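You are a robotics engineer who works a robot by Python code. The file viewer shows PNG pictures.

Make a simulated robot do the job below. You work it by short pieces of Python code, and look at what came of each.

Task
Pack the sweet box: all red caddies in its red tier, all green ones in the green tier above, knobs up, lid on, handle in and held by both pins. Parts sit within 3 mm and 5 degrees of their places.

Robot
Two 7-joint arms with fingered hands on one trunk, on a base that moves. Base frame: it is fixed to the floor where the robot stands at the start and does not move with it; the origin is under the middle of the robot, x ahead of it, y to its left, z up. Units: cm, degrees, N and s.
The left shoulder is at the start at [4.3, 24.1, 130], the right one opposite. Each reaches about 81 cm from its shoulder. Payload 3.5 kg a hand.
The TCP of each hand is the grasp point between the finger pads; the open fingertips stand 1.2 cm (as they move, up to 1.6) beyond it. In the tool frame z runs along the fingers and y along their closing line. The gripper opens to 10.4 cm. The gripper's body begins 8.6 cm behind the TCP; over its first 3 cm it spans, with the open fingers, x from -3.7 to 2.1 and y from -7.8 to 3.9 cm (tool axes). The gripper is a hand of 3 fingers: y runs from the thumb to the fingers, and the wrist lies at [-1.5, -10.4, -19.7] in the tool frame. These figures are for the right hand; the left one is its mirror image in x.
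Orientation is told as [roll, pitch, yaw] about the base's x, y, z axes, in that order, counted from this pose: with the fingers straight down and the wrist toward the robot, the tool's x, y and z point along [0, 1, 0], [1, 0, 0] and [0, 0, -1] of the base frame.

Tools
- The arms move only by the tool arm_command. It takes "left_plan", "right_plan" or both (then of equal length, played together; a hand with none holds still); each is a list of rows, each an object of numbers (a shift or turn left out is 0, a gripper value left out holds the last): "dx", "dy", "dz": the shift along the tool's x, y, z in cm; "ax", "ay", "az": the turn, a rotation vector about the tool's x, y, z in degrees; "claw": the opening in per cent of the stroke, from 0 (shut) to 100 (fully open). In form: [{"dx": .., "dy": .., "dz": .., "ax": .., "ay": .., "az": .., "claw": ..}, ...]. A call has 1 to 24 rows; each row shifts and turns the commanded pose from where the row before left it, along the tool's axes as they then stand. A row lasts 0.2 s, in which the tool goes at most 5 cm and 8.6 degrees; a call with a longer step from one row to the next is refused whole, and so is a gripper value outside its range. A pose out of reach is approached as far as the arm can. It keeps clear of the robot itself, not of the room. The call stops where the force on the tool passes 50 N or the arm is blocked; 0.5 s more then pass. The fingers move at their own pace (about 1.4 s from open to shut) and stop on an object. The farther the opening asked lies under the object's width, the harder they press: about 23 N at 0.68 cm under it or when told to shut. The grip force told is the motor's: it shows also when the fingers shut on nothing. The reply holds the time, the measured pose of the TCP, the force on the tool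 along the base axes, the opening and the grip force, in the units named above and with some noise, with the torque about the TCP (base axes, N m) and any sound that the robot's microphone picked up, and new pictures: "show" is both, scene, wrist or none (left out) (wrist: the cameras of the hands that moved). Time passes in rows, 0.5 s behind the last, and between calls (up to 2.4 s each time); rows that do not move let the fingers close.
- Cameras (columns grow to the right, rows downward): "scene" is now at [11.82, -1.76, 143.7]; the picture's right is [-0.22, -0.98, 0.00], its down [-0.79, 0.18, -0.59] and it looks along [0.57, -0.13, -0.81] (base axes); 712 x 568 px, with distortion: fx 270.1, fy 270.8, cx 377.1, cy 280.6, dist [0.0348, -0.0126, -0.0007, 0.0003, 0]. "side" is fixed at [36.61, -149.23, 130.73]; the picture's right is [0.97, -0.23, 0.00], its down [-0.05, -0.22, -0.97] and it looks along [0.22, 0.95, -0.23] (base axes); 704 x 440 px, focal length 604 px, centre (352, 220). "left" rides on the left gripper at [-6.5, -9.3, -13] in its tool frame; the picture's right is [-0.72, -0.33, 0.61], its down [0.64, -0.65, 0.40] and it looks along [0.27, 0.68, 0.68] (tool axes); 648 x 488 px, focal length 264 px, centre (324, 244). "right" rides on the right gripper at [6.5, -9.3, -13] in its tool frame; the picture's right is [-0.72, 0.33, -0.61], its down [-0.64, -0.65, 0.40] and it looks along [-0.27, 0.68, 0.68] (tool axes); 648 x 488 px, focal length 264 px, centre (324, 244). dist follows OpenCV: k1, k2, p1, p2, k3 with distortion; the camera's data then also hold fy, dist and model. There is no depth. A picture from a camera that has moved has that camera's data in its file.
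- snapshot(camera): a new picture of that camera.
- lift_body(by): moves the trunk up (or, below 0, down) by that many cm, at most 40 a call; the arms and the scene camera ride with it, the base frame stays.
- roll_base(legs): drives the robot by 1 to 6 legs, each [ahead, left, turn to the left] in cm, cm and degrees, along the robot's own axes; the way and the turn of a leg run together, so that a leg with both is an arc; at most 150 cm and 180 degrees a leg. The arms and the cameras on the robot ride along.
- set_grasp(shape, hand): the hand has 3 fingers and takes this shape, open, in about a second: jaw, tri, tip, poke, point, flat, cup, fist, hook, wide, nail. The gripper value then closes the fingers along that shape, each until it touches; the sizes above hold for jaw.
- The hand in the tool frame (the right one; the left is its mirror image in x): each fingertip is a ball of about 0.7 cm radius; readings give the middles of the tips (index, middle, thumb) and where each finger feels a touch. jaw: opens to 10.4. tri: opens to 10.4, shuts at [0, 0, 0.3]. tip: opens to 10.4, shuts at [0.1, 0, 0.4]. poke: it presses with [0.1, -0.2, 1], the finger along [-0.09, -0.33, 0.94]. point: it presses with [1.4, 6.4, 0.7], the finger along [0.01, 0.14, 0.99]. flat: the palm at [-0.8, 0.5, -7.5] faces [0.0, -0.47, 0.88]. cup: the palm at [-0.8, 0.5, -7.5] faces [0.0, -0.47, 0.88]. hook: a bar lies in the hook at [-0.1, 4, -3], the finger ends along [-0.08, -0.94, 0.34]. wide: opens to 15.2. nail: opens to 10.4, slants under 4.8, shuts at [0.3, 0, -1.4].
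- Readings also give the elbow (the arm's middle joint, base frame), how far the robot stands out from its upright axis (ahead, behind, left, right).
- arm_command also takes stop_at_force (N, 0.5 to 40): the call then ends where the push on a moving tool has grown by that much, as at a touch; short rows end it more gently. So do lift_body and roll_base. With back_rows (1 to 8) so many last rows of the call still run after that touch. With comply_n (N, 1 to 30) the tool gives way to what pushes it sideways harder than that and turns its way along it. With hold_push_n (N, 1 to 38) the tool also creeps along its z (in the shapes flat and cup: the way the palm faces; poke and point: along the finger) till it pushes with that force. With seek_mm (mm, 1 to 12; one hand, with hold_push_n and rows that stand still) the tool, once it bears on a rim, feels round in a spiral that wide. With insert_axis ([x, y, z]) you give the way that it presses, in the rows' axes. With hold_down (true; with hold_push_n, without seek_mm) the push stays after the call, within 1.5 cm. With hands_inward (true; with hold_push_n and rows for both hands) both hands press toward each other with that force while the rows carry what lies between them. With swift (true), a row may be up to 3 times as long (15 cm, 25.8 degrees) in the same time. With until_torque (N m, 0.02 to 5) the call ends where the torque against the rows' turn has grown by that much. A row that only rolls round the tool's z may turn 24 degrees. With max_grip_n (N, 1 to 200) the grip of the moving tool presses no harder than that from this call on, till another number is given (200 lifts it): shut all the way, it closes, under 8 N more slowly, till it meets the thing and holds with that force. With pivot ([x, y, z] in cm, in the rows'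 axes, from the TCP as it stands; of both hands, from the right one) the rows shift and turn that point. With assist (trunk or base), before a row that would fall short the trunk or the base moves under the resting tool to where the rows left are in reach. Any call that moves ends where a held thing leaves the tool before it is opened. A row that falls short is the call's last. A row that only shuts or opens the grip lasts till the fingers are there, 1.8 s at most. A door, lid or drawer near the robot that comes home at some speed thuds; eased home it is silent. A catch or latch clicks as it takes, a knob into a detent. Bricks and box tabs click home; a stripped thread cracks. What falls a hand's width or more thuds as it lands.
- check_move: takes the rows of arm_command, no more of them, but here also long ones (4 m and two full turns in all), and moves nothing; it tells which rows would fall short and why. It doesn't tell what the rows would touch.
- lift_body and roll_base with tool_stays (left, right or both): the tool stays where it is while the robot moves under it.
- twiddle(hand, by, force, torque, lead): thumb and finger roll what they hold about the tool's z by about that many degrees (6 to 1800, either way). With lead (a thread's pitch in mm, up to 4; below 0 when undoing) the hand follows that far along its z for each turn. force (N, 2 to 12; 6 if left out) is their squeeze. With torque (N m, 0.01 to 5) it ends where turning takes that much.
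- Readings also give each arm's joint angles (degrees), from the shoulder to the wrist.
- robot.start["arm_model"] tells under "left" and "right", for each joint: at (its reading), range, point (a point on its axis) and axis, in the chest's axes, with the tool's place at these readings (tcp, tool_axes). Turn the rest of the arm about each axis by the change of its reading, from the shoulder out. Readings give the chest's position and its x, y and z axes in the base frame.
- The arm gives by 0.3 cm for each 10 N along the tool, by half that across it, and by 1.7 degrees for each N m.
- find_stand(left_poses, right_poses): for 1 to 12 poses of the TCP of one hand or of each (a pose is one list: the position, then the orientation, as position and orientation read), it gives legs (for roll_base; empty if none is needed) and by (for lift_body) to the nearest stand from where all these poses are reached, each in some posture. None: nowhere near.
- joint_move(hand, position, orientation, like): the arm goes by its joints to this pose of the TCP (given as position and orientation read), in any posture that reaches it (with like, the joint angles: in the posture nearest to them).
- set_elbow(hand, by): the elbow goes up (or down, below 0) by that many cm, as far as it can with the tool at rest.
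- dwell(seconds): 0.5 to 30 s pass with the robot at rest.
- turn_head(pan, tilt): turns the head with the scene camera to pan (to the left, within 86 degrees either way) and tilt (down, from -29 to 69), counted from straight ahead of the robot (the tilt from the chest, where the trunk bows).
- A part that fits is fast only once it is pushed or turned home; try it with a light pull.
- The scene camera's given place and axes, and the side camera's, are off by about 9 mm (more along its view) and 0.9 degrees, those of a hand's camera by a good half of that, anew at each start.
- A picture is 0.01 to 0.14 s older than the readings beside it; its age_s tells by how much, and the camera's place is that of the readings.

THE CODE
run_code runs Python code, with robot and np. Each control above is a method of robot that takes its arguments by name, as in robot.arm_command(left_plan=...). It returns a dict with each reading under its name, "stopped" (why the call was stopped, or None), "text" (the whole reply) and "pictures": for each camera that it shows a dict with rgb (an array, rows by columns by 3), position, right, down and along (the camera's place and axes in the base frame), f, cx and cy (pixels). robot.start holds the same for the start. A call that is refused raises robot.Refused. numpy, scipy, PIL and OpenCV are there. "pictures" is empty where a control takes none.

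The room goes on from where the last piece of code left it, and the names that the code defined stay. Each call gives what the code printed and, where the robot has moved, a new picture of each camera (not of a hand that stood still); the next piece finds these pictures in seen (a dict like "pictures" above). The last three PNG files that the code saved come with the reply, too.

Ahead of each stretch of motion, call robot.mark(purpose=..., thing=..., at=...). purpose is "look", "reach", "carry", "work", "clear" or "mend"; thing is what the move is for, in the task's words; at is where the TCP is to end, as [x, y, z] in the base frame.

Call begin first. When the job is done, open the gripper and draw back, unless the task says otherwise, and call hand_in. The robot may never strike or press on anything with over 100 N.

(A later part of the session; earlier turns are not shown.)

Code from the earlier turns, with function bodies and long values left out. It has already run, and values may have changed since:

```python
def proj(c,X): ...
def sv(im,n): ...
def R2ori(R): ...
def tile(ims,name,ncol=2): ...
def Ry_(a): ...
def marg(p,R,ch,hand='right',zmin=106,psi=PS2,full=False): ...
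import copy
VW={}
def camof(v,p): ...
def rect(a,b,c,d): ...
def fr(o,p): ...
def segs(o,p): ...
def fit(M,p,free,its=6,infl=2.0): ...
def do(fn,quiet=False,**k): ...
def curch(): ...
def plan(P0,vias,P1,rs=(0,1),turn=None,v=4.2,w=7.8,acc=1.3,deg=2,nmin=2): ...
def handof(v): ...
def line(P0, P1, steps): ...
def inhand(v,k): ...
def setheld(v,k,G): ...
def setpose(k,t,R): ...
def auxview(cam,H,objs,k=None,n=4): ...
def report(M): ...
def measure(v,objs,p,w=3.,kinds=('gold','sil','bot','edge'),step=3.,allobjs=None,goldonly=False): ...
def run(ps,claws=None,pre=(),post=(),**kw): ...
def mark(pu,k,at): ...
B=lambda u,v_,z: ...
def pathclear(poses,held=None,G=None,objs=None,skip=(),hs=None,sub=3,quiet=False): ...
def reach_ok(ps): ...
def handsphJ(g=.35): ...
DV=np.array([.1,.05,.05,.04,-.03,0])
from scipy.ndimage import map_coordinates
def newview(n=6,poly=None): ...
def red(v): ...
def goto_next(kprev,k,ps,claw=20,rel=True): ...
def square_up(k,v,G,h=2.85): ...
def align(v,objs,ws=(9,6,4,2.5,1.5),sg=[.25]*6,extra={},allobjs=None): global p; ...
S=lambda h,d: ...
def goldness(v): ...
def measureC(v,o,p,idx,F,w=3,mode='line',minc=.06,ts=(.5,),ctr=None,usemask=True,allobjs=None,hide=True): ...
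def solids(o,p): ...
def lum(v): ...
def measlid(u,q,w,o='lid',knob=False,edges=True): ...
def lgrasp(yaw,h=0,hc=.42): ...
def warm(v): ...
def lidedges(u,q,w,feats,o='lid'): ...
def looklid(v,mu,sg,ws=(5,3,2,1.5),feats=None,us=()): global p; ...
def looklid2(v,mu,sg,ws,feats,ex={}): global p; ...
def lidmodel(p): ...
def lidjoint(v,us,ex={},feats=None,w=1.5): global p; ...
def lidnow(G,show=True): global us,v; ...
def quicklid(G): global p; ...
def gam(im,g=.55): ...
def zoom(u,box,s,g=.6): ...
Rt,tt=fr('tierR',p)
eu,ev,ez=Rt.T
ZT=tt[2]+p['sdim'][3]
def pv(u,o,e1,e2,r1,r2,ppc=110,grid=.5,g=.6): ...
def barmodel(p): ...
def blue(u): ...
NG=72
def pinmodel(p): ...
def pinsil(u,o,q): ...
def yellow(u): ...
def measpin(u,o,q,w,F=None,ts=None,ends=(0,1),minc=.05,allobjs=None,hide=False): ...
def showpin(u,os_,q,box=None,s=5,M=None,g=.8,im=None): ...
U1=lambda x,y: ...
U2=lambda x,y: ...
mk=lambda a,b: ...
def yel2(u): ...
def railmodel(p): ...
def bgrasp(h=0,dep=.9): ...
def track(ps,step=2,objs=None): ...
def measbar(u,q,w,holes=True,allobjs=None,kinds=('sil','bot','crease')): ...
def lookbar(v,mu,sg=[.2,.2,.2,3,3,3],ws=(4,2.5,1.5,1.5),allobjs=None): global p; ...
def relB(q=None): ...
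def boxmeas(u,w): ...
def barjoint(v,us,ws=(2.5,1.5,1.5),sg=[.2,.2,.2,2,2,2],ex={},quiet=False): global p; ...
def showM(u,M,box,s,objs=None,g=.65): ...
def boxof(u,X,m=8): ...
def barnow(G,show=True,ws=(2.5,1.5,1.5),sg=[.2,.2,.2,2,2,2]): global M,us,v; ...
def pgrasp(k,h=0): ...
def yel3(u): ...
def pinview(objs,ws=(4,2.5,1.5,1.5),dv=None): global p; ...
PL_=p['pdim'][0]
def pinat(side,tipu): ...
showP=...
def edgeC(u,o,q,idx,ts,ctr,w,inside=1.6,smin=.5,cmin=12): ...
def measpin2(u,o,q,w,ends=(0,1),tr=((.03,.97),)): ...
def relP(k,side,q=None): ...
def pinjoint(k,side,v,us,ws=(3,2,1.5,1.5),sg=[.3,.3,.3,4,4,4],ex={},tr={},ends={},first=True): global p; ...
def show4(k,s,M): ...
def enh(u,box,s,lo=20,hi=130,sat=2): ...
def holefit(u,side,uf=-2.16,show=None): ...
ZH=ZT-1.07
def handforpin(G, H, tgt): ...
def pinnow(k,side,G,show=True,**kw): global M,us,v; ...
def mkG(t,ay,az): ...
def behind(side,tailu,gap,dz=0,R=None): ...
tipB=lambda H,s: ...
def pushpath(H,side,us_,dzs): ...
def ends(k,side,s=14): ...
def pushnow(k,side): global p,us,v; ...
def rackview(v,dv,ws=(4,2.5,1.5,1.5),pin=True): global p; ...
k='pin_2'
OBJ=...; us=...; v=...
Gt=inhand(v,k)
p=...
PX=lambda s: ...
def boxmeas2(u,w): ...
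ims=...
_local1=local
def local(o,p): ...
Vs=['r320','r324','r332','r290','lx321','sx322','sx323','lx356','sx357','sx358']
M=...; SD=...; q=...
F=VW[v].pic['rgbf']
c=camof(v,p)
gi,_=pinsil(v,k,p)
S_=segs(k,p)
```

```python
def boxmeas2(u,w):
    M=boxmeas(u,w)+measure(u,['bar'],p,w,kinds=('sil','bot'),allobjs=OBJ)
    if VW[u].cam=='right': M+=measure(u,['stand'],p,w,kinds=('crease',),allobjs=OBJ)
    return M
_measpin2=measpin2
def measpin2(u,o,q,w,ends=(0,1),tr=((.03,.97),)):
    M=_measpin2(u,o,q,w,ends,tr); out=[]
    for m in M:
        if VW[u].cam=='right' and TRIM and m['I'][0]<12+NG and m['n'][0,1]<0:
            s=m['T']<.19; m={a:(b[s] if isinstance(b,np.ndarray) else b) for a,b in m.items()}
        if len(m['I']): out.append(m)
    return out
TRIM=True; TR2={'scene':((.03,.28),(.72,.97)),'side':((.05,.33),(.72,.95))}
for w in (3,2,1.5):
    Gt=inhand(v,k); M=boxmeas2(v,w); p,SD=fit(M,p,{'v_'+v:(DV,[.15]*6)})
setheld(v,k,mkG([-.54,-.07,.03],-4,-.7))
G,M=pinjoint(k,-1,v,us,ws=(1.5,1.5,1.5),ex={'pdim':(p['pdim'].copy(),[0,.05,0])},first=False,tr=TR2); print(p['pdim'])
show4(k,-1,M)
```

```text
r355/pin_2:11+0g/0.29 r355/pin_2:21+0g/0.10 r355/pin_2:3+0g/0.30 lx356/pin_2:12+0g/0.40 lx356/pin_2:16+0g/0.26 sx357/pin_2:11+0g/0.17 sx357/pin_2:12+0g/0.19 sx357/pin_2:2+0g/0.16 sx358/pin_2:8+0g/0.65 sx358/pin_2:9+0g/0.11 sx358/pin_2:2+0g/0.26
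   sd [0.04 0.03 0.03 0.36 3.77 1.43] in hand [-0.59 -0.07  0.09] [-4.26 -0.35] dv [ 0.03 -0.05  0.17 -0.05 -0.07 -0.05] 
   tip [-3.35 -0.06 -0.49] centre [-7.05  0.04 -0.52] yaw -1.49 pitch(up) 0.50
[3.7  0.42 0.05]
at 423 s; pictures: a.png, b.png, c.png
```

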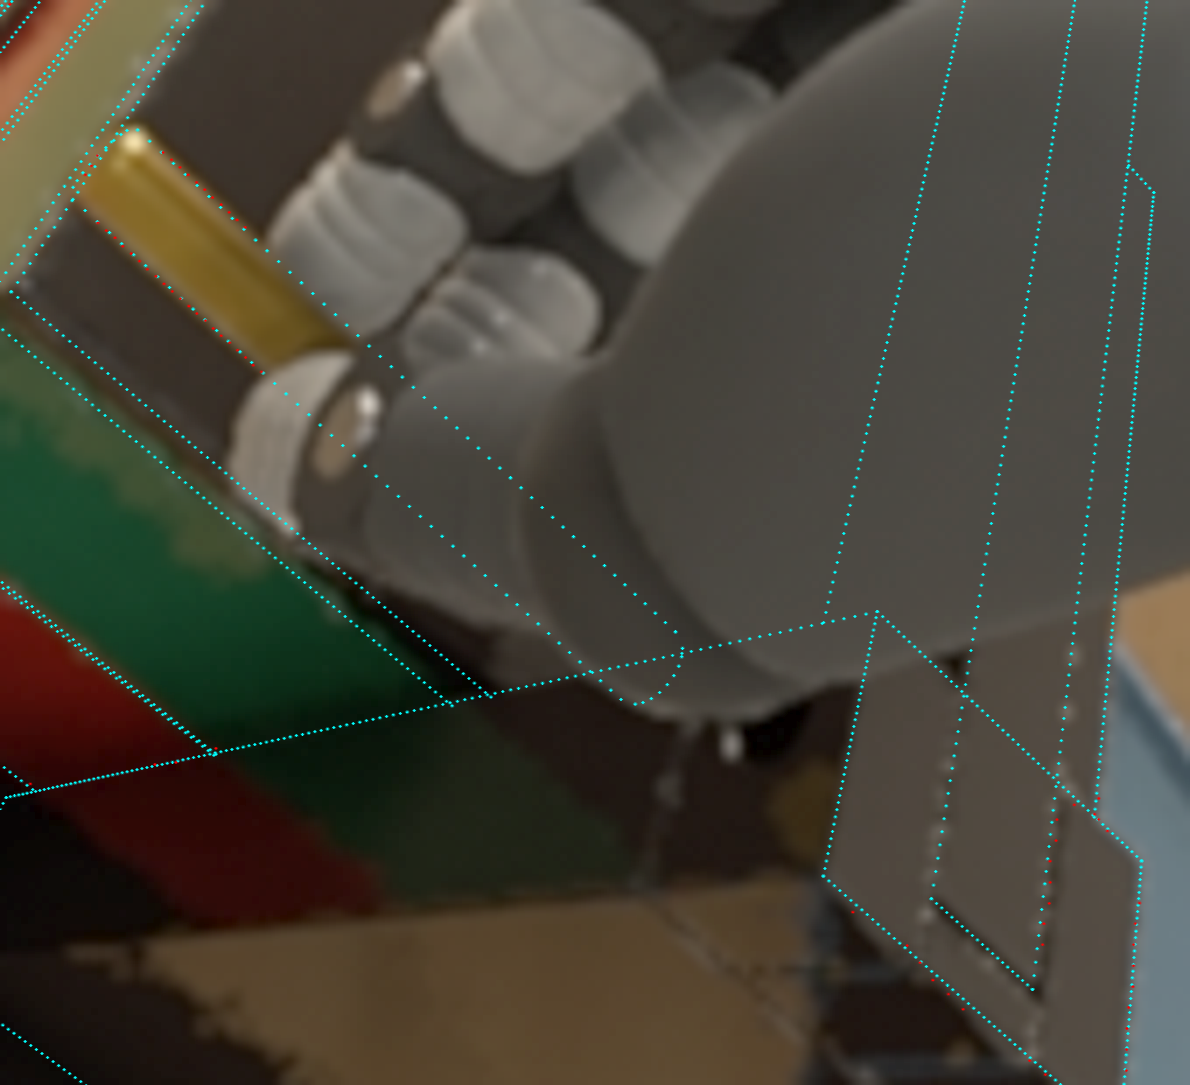

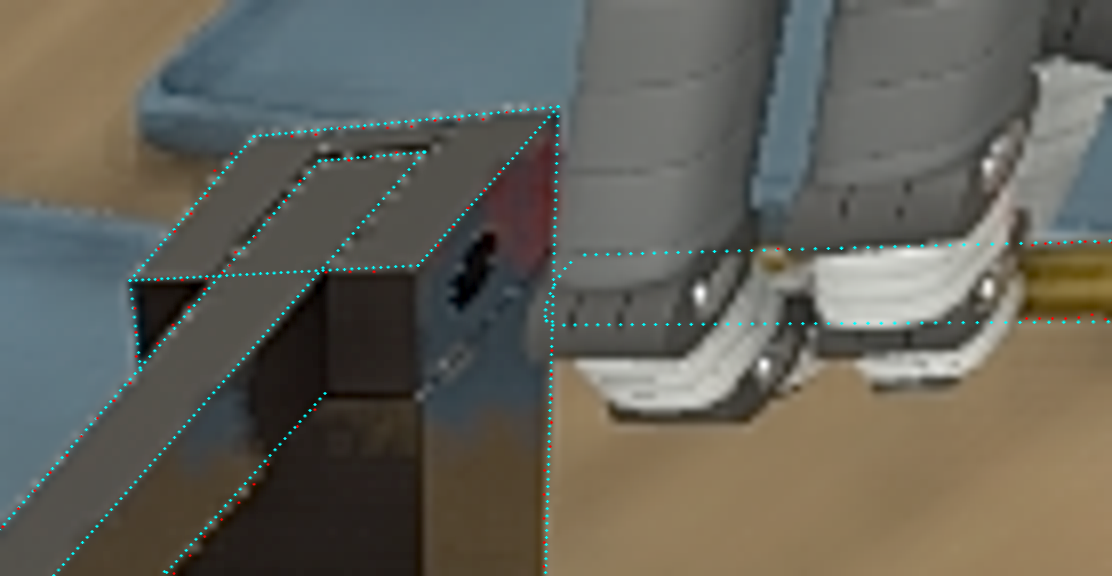

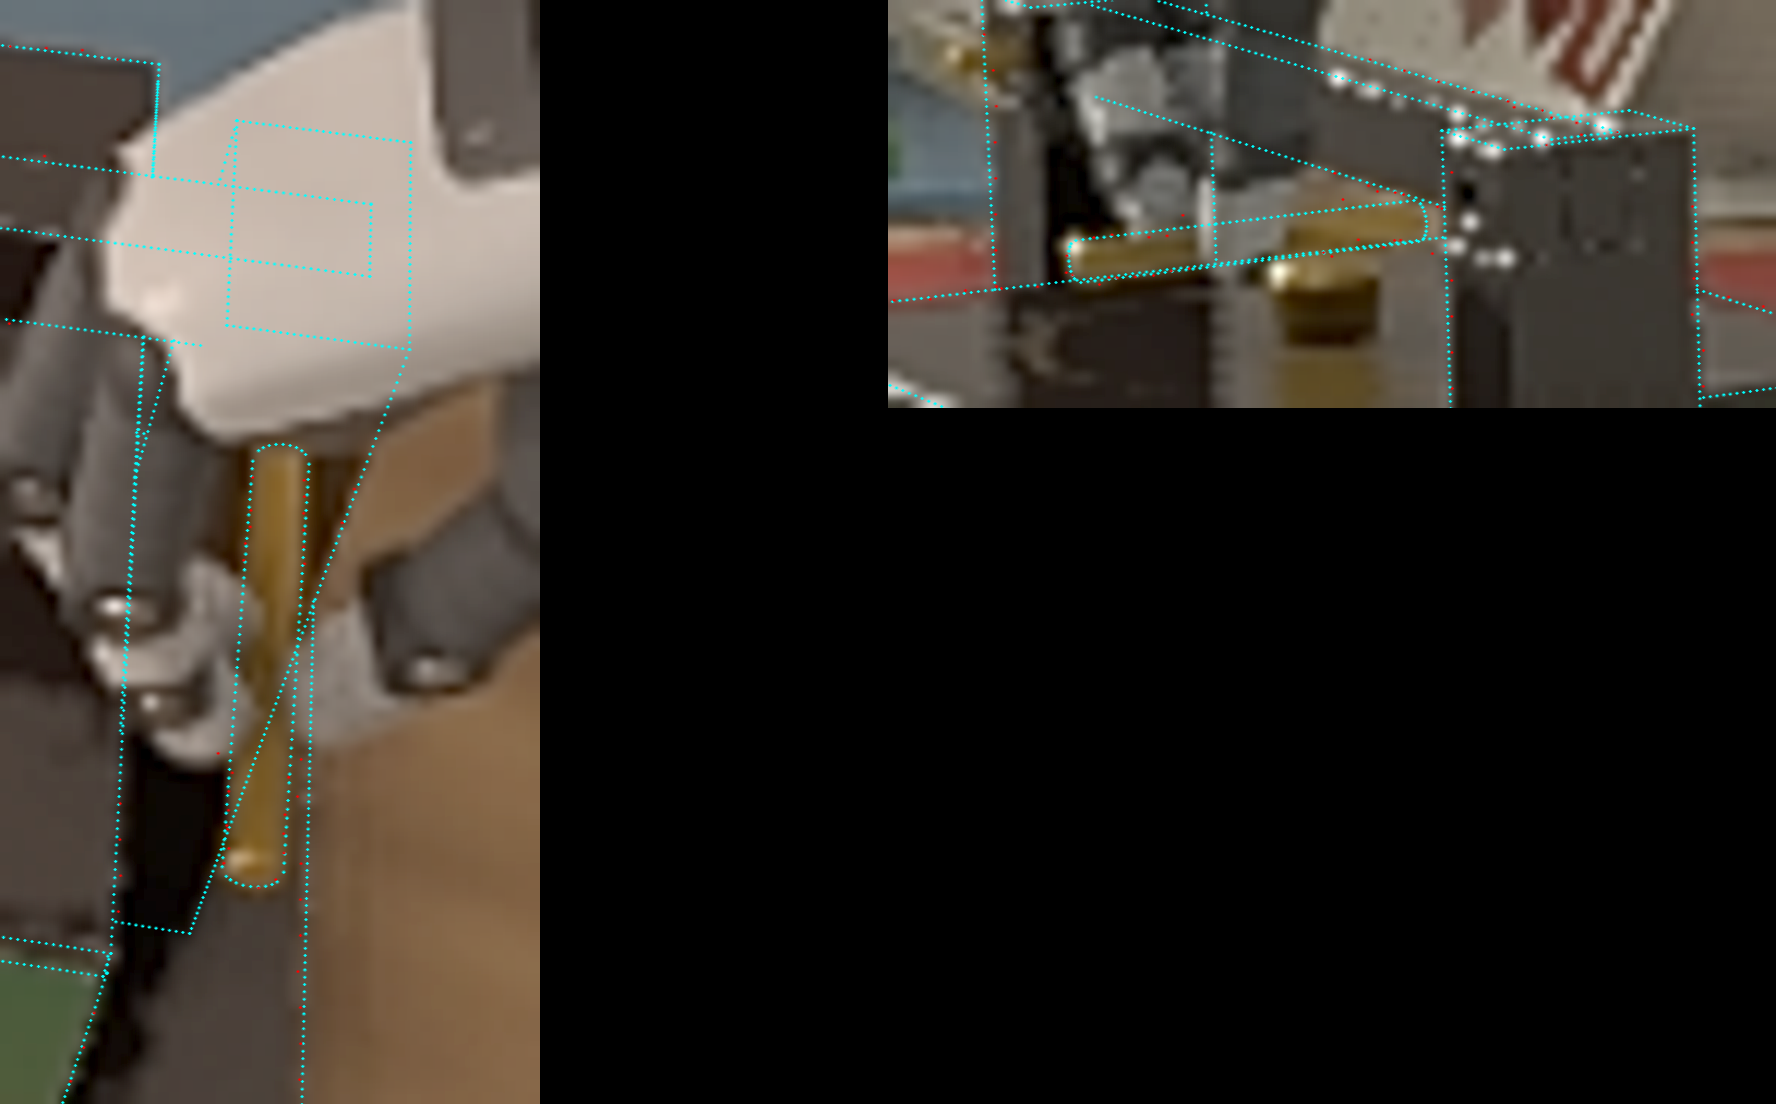

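```python
HV=11.12; ZH=ZT-1.075; p['pdim'][1]=.41
G=mkG([-.58,-.07,.07],-4.2,-.6); H=handof(v); Ha=handforpin(G,H,pinat(-1,-2.16-.32)); print(Rt.T@(Ha[0]-H[0]),R2ori(Ha[1]))
r=run(line(H,Ha,[0,.4,.8,1]),post=[{}])
G1=pinnow(k,-1,G,ws=(2,1.5,1.5),tr=TR2); setheld(v,k,G); print('with earlier grasp:',relP(k,-1))
```

```text
[ 0.87 -0.03  0.5 ] [  0.6   -0.04 115.18]
arm_command t 424.2 stop None | [47.93, -6.0, 104.64] [0.6, 0.0, 115.2] F [0.2, 0.7, -0.4] open 0.33 grip 11.6 
   q [98.9, 69.4, -108.4, 126.5, 96.5, -42.7, -20.7] elb [56.41, -41.93, 130.26] tips [[0.42, 0.81, 0.39], [-1.26, 0.75, 0.38], [-0.06, -0.9, 0.37]] chest [9.88, -15.47, 130.18]
   > right_touch: [[0.63, 0.35, 0.46], [-1.12, 0.38, 0.35], [-0.16, -0.41, 0.41]]
   > right joints allow a turn about the tool's z of: [50.0, -180.0]
    r359/pin_2:11+0g/0.31 r359/pin_2:23+0g/0.14 r359/pin_2:7+0g/0.23 lx360/pin_2:11+0g/0.77 lx360/pin_2:16+0g/0.18 sx361/pin_2:11+0g/0.19 sx361/pin_2:10+0g/0.28 sx361/pin_2:3+0g/0.09 sx362/pin_2:11+0g/0.32 sx362/pin_2:10+0g/0.16 sx362/pin_2:3+0g/0.16
   sd [0.03 0.02 0.03 0.39 3.73 1.47] in hand [-0.56 -0.09  0.11] [-4.95  0.42] dv [ 0.03 -0.09  0.03 -0.15 -0.07  0.04] 
   tip [-2.48 -0.13 -0.13] centre [-6.18 -0.08 -0.07] yaw -0.67 pitch(up) -1.00
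with earlier grasp: tip [-2.45 -0.05 -0.02] centre [-6.16 -0.06 -0.02] yaw 0.09 pitch(up) 0.02
at 424 s; pictures: scene, right, side, a.png, b.png, c.png
```

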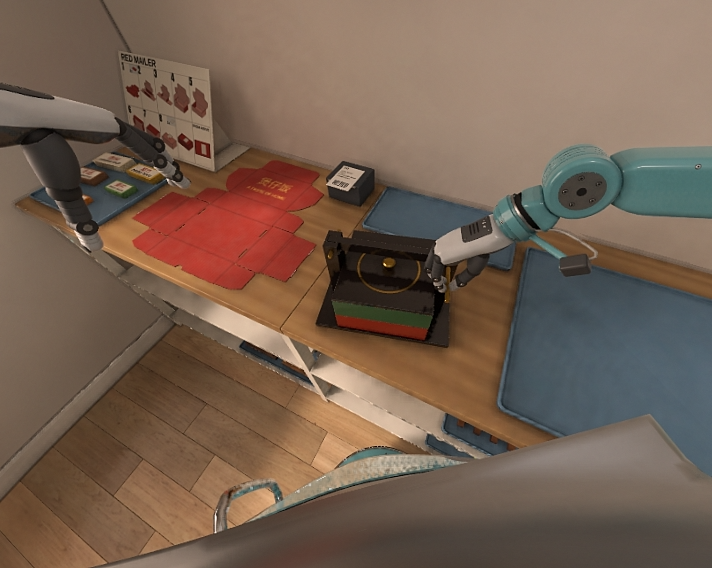

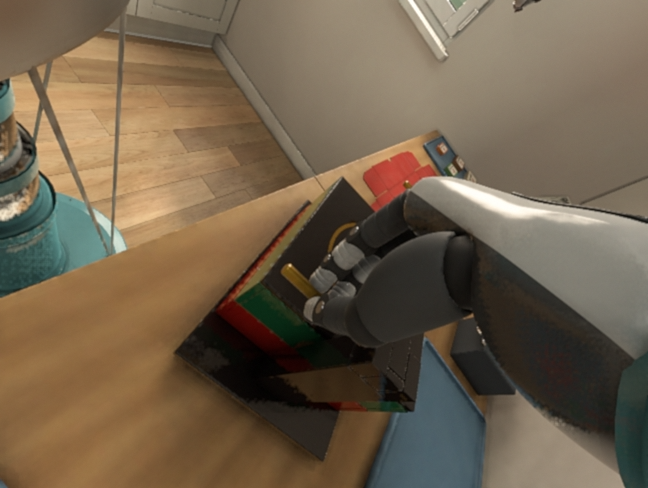

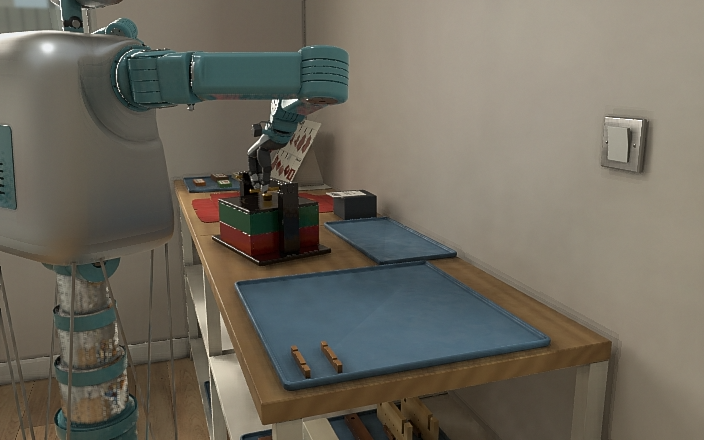

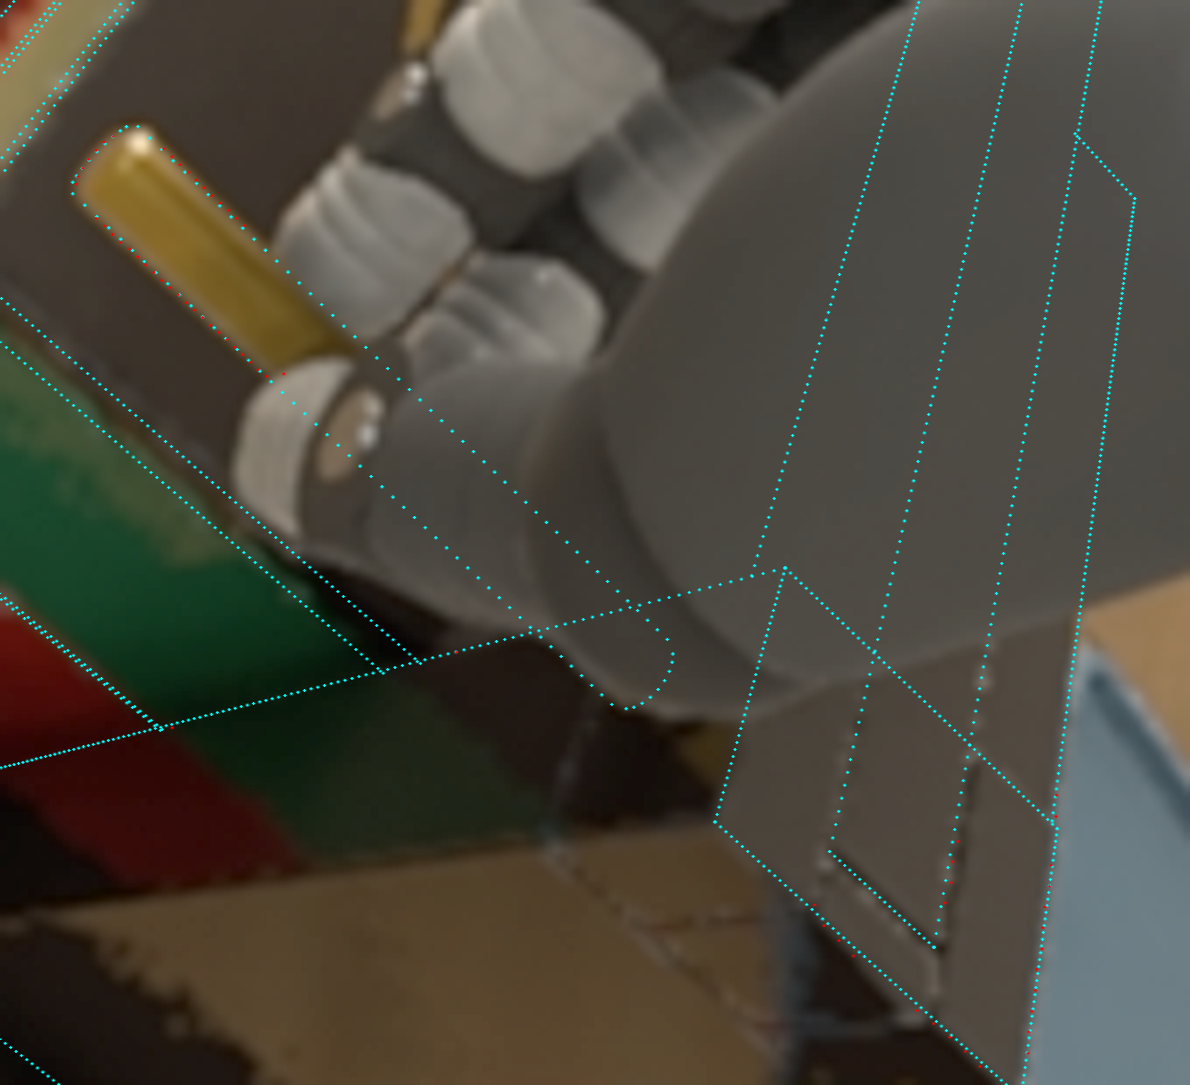

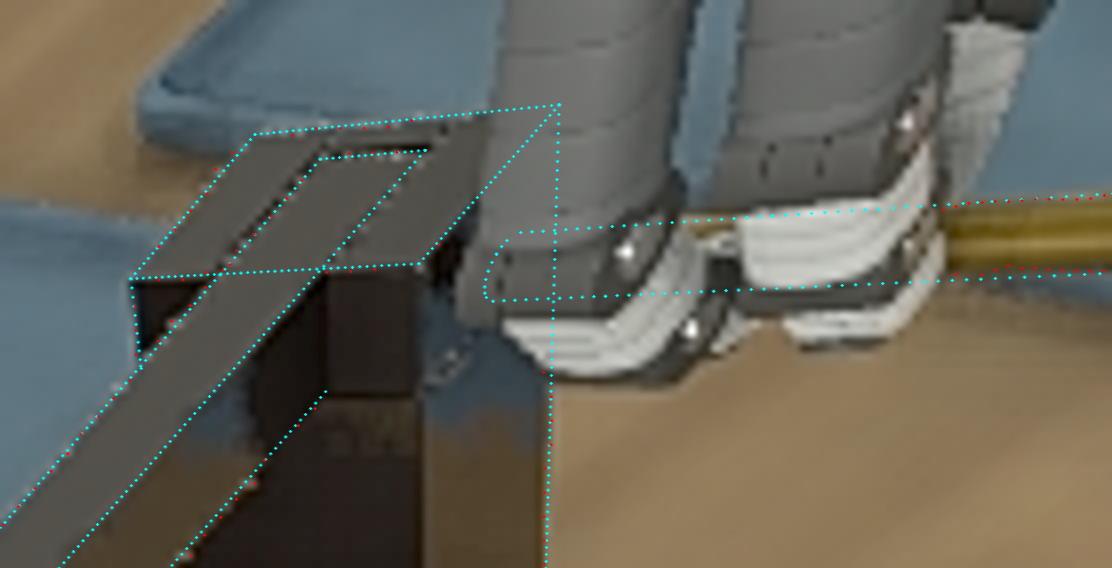

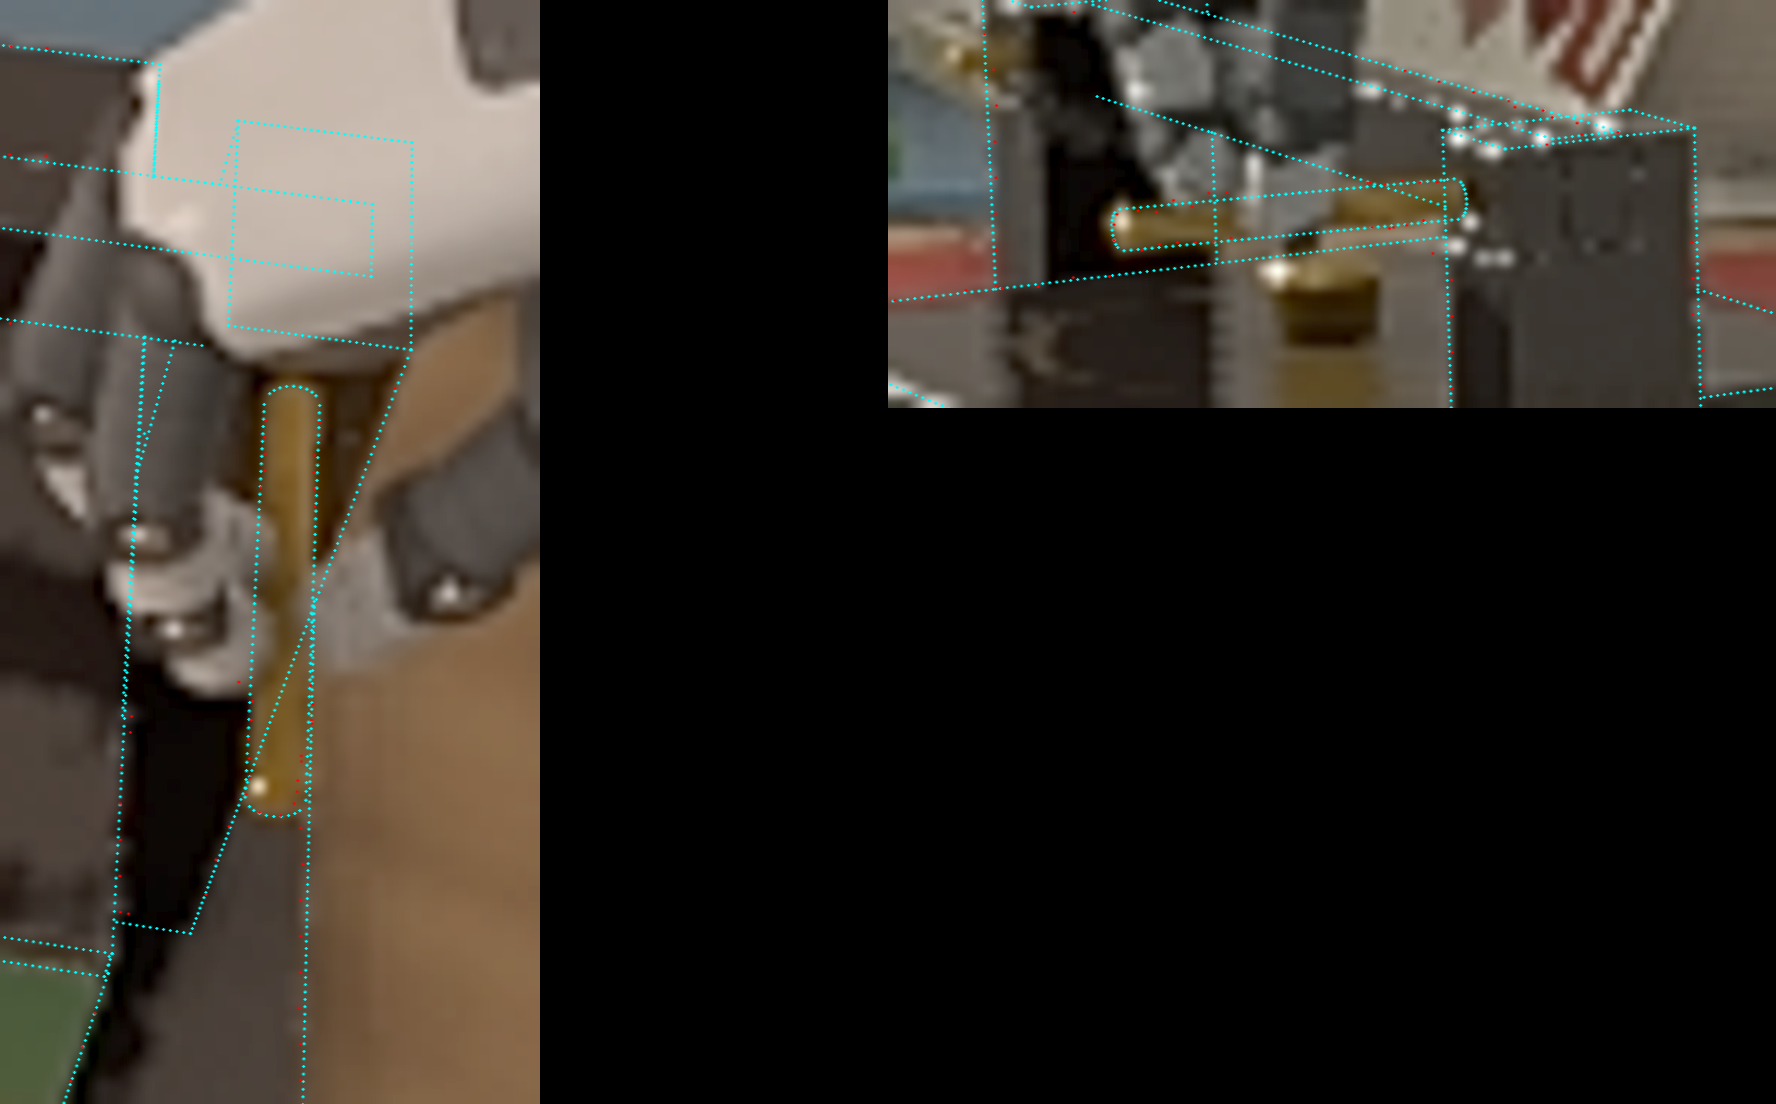

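```python
G=mkG([-.565,-.085,.10],-4.8,.2); setheld(v,k,G); print(relP(k,-1)); H=handof(v); Ha=handforpin(G,H,pinat(-1,-2.16-.17)); print(Rt.T@(Ha[0]-H[0]))
r=run(line(H,Ha,[0,.6,1]),post=[{}],stop_at_force=2.5)
G1=pinnow(k,-1,G,False,ws=(1.5,1.5,1.5),tr=TR2); tile([showP(us[1],k,-1,12,M),showP(us[2],k,-1,16,M)],'c.png',2); setheld(v,k,G); print('with earlier grasp:',relP(k,-1))
```

```text
tip [-2.46 -0.11 -0.1 ] centre [-6.17 -0.07 -0.05] yaw -0.52 pitch(up) -0.78
[0.13 0.07 0.04]
arm_command t 425.1 stop None | [47.97, -6.08, 104.42] [0.1, 0.0, 115.8] F [0.1, 0.2, -1.1] open 0.34 grip 12.2 
   q [98.8, 69.4, -108.3, 126.4, 96.4, -42.7, -21.4] elb [56.41, -41.93, 130.26] tips [[0.42, 0.81, 0.39], [-1.2, 0.7, 0.38], [-0.06, -0.9, 0.37]] chest [9.88, -15.47, 130.18]
   > right_touch: [[0.64, 0.42, 0.39], [-1.15, 0.31, 0.41], [-0.08, -0.4, 0.36]]
   > right joints allow a turn about the tool's z of: [50.0, -180.0]
    r363/pin_2:11+0g/0.32 r363/pin_2:23+0g/0.13 r363/pin_2:7+0g/0.12 lx364/pin_2:11+0g/0.97 lx364/pin_2:15+0g/0.06 sx365/pin_2:11+0g/0.26 sx365/pin_2:8+0g/0.23 sx365/pin_2:3+0g/0.84 sx366/pin_2:11+0g/0.15 sx366/pin_2:10+0g/0.19 sx366/pin_2:2+0g/0.08
   sd [0.03 0.02 0.03 0.39 3.74 1.5 ] in hand [-0.56 -0.09  0.13] [-5.13  0.17] dv [-0.02 -0.11  0.1  -0.12 -0.06 -0.01] 
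   tip [-2.37 -0.09 -0.11] centre [-6.07 -0.06 -0.1 ] yaw -0.35 pitch(up) -0.25
with earlier grasp: tip [-2.36 -0.06 -0.09] centre [-6.07 -0.06 -0.07] yaw -0.02 pitch(up) -0.28
at 425 s; pictures: scene, side
```

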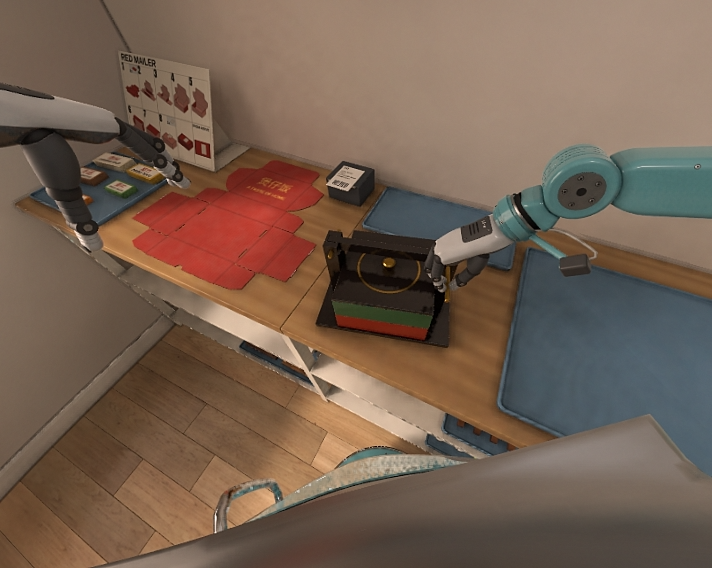

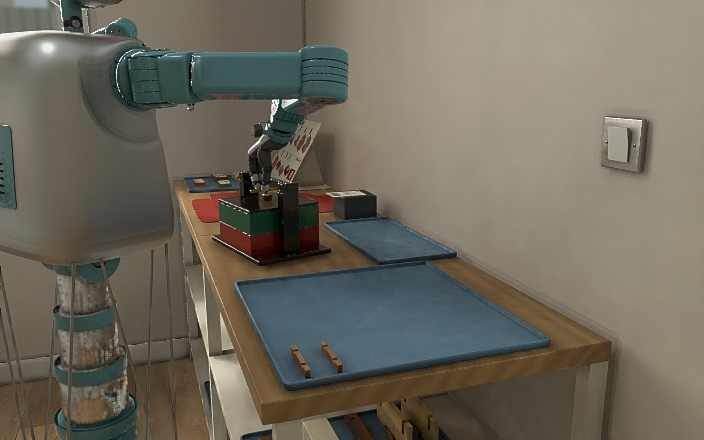

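```python
G=G1; setheld(v,k,G); H=handof(v); H1=(H[0]+ev*.08+[0,0,.10],H[1]); H2=(H1[0]+eu*.68,H[1])
mark('work','second pin',H1[0]+eu*2.4)
r=run([H,H1,H1]+line(H1,H2,[.18,.33,.5,.75,1]),post=[{},{}],stop_at_force=2)
G=pinnow(k,-1,G,False,ws=(2,1.5,1.5),tr=TR2); sv(showP(v,k,-1,7,M,box=(270,245,440,400)),'a.png')
```

```text
arm_command t 427.1 stop None | [48.61, -5.65, 104.69] [0.1, 0.0, 115.7] F [-0.09, 0.04, -0.35] open 0.39 grip 12.1 
   q [98.7, 68.8, -107.8, 124.9, 97.7, -43.1, -22.7] elb [56.4, -41.61, 130.33] tips [[0.42, 0.81, 0.39], [-1.05, 0.71, 0.34], [-0.06, -0.9, 0.37]] chest [9.88, -15.47, 130.18]
   > right_touch: [[0.56, 0.42, 0.37], [-1.05, 0.25, 0.39], [-0.08, -0.36, 0.42]]
   > right joints allow a turn about the tool's z of: [60.0, -180.0]
    r367/pin_2:11+0g/0.32 r367/pin_2:22+0g/0.15 r367/pin_2:7+0g/0.33 lx368/pin_2:11+0g/1.31 lx368/pin_2:14+0g/0.13 lx368/pin_2:3+0g/0.92 sx369/pin_2:10+0g/0.20 sx369/pin_2:11+0g/0.47 sx369/pin_2:2+0g/0.79 sx370/pin_2:6+0g/0.26 sx370/pin_2:10+0g/0.25 sx370/pin_2:2+0g/0.29
   sd [0.02 0.02 0.03 0.42 3.75 1.51] in hand [-0.57 -0.09  0.14] [-5.32  0.81] dv [ 0.1   0.04  0.12 -0.06 -0.11  0.04] 
   tip [-1.7  -0.02 -0.06] centre [-5.4   0.02  0.  ] yaw -0.52 pitch(up) -0.98
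at 427 s; pictures: scene, right, side, a.png
```

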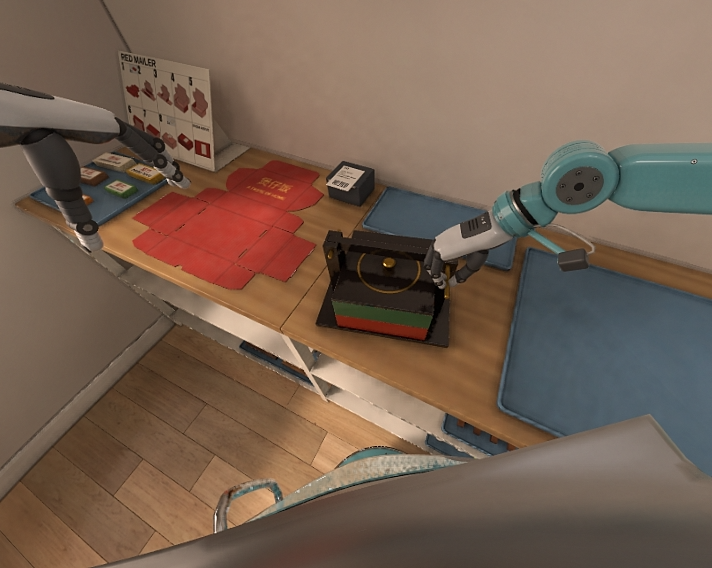

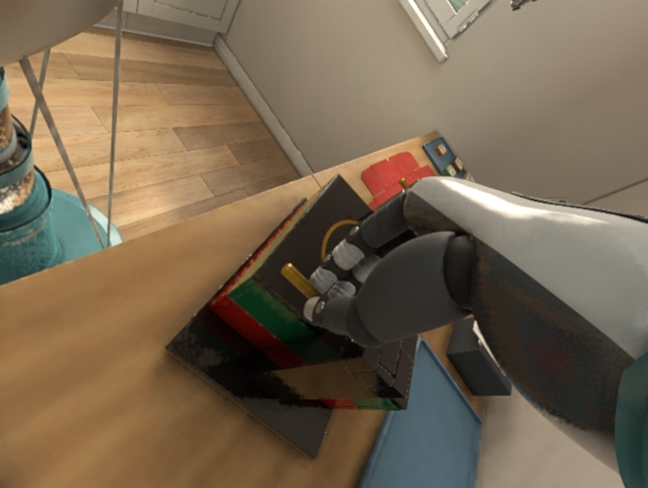

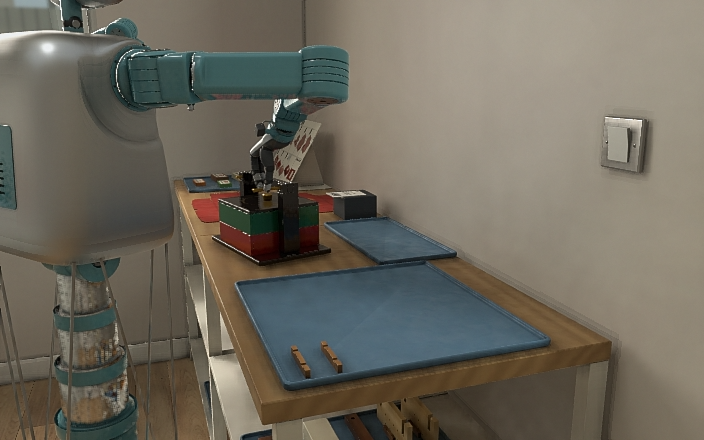

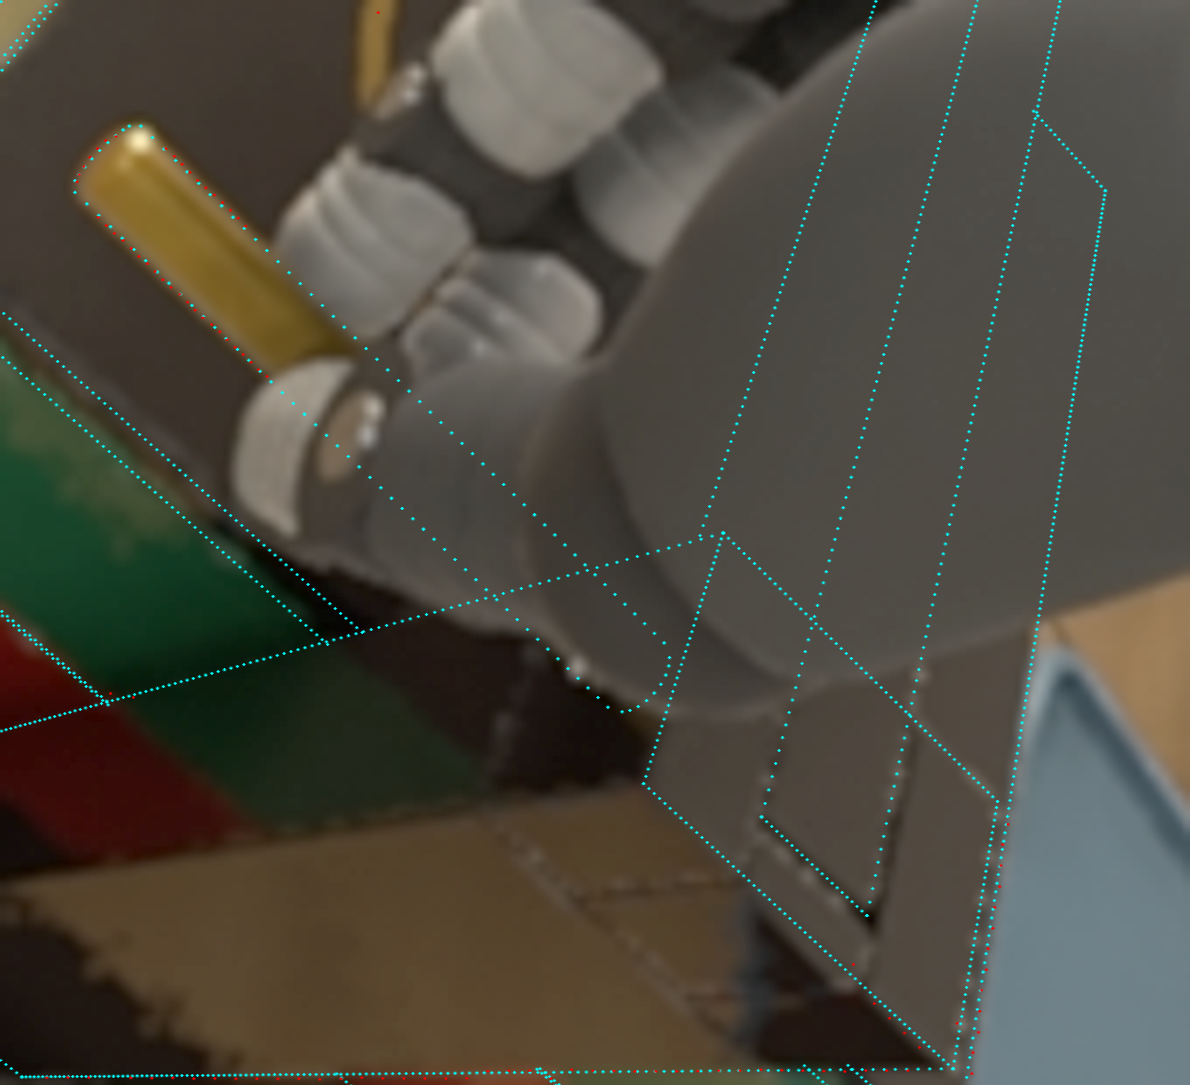

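```python
H=handof(v); H2=(H[0]+eu*1.68+[0,0,.02],H[1])
r=run(line(H,H2,np.array([0,.3,.62,.82,.97,1.12,1.38,1.68])/1.68),post=[{},{}],stop_at_force=2.5)
G=pinnow(k,-1,G,False,ws=(2,1.5,1.5),tr={'scene':((.03,.28),),'side':((.05,.33),)}); sv(showP(v,k,-1,7,M,box=(270,245,440,400)),'a.png')
```

```text
arm_command t 429.1 stop None | [50.38, -4.95, 104.64] [0.1, 0.0, 115.7] F [0.06, -0.04, -0.2] open 0.39 grip 12.0 
   q [98.0, 67.6, -106.7, 120.8, 101.0, -43.8, -26.8] elb [56.59, -40.93, 130.17] tips [[0.42, 0.81, 0.39], [-1.05, 0.71, 0.34], [-0.06, -0.9, 0.37]] chest [9.88, -15.47, 130.18]
   > right_touch: [[0.61, 0.35, 0.41], [-1.07, 0.18, 0.45], [-0.13, -0.36, 0.37]]
   > right joints allow a turn about the tool's z of: [160.0, -170.0]
    r371/pin_2:11+0g/0.25 r371/pin_2:21+0g/0.15 r371/pin_2:5+0g/0.55 lx372/pin_2:10+0g/0.17 lx372/pin_2:12+0g/0.57 lx372/pin_2:3+0g/1.09 sx373/pin_2:4+0g/0.12 sx373/pin_2:4+0g/0.50 sx373/pin_2:3+0g/0.53 sx374/pin_2:4+0g/0.43 sx374/pin_2:6+0g/0.09 sx374/pin_2:2+0g/0.46
   sd [0.03 0.04 0.05 0.87 3.78 1.69] in hand [-0.62 -0.14  0.1 ] [-5.9   0.02] dv [ 0.02  0.06  0.2  -0.01 -0.16  0.01] 
   tip [ 0.09 -0.02  0.04] centre [-3.61  0.05  0.04] yaw -1.12 pitch(up) -0.10
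at 429 s; pictures: scene, right, side, a.png
```

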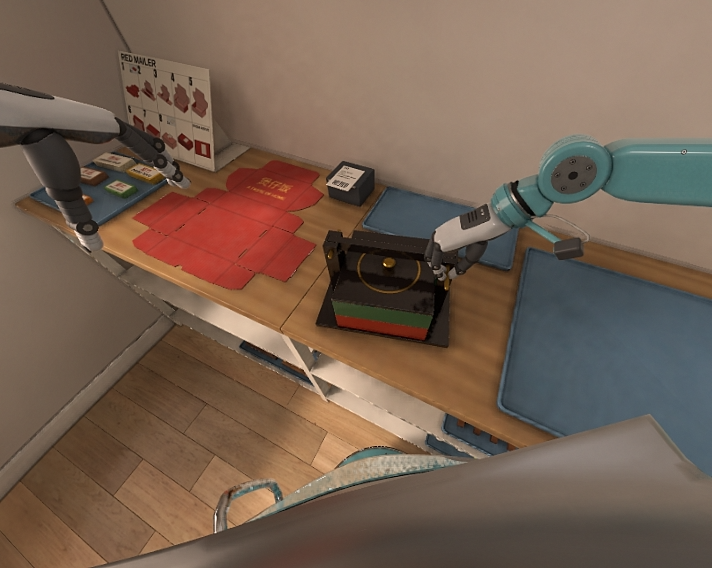

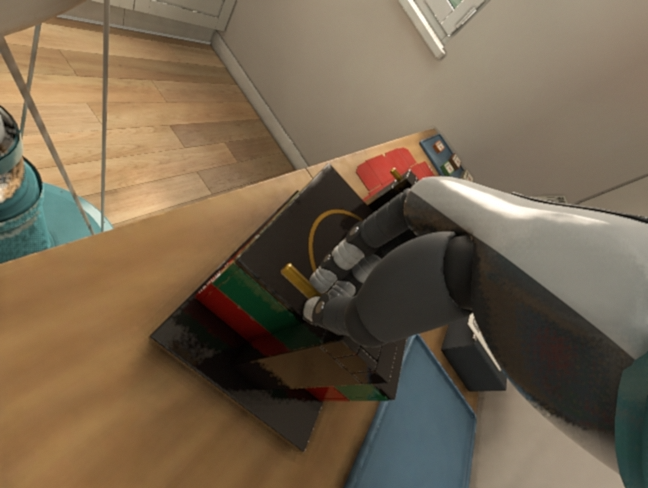

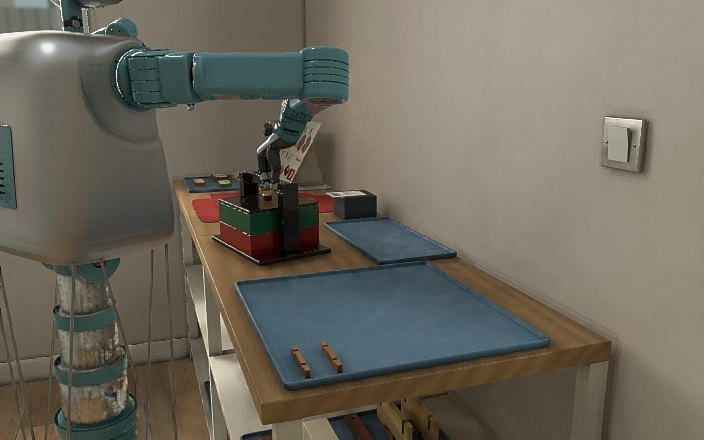

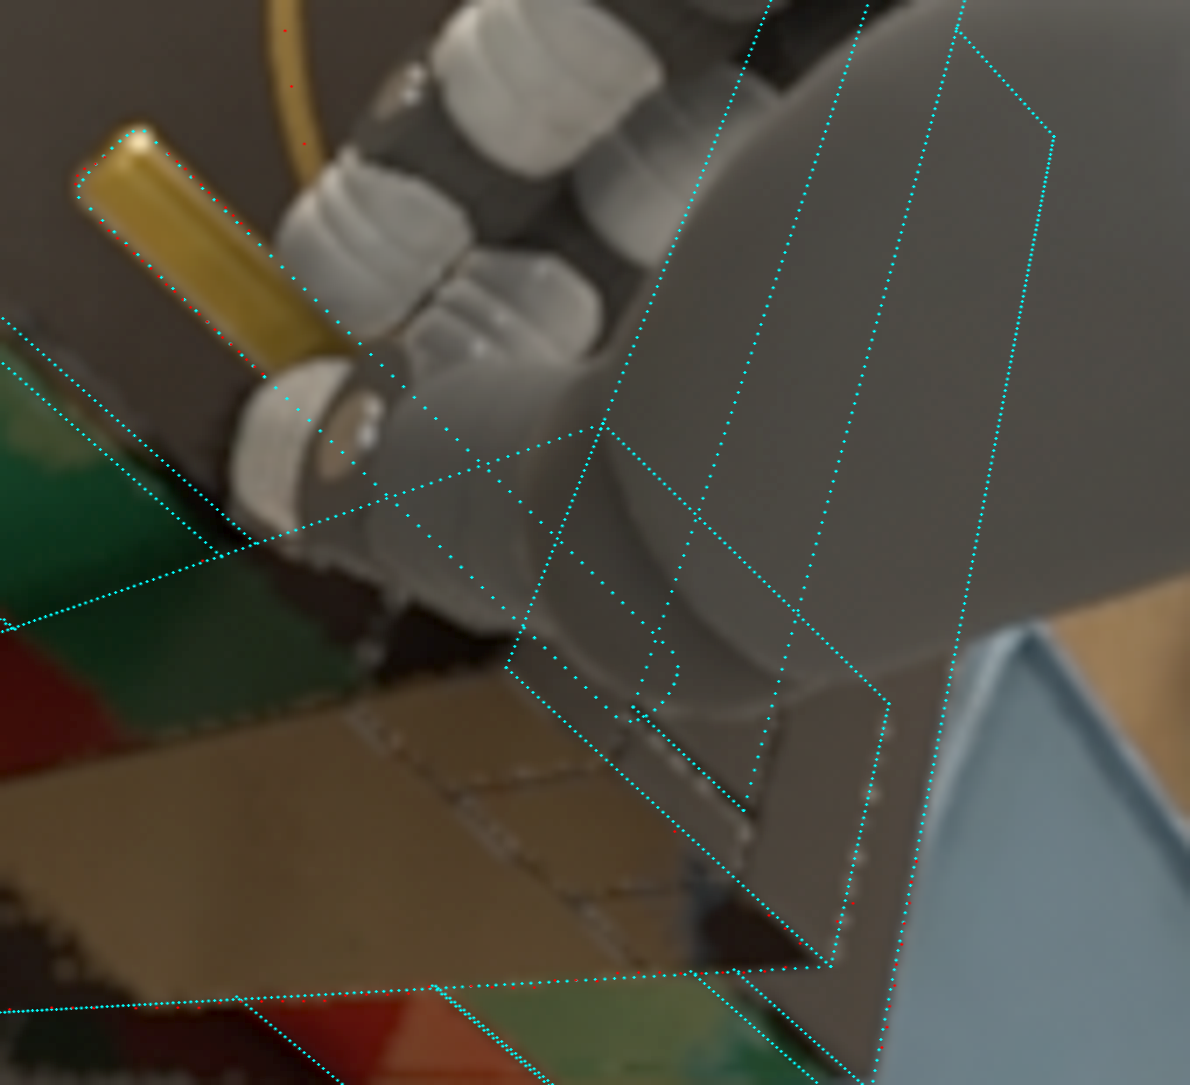

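```python
H=handof(v); TU=-3.63-PL_
Hb=behind(-1,TU,.45,-.35,H[1]); d=Rt.T@(Hb[0]-H[0]); print(d)
ps=plan(H,[H[0]+eu*(d[0]+.3),H[0]+eu*(d[0]-.45)+ev*d[1]*.5],Hb,v=2.0,acc=.7)
HS=handsphJ(.95); cl=pathclear(ps,objs=[k]); pathclear(ps,objs=OBJ[:5]); ok=reach_ok(ps); print([int(marg(*x,curch())) for x in ps])
if ok and cl.min()>.1:
    mark('clear','second pin',H[0]); r=do('arm_command',quiet=True,right_plan=[{'claw':16}]); print(r['stopped'],r['right_opening'],r['right_fingertips'])
    mark('reach','second pin',Hb[0]); r=run(ps,[19]*(len(ps)-1))
    v=newview(10); H=handof(v); us=[auxview(c,H,OBJ,k,n=10) for c in ('left','scene','side')]
    for w in (3,2,1.5):
        M=boxmeas2(v,w); p,SD=fit(M,p,{'v_'+v:(DV,[.15]*6)})
    MT=np.array(r['right_fingertips'][1])+[0,0,-.43]; print(tipB(handof(v),-1))
    R_=Rt@Ry_(np.radians(-4)); setpose(k,B(-2.16,-HV,ZH-.08)+R_@[-3.63+2.16,0,0],R_); print(relP(k,-1)); show4(k,-1,None)
```

```text
[-5.19 -1.9  -0.51]
  hand: 0.6 0.6 0.6 0.5 0.3 0.4 0.3 min pin_2
  hand: 0.3 0.6 1.3 2.5 4.2 3.9 3.8 min stand
[23, 22, 20, 17, 13, 10, 11, 11]
None 1.51 [[0.49, 1.48, 0.38], [-1.06, 1.52, 0.35], [-0.01, -1.64, 0.26]]
arm_command t 432.0 stop None | [45.79, -8.61, 104.12] [0.0, -0.1, 115.8] F [0.0, 0.0, 1.0] open 1.93 grip 0.0 
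   q [96.9, 74.6, -107.8, 133.3, 91.5, -42.9, -18.2] elb [55.06, -44.21, 129.66] tips [[0.65, 1.71, 0.39], [-1.06, 1.69, 0.37], [0.03, -1.76, 0.26]] chest [9.87, -15.47, 130.18]
   > right joints allow a turn about the tool's z of: [20.0, -190.0]
[-8.57  0.08 -0.29]
tip [0.07 0.   0.08] centre [-3.63  0.   -0.18] yaw 0.00 pitch(up) 4.00
at 432 s; pictures: scene, right, side, a.png, b.png, c.png
```

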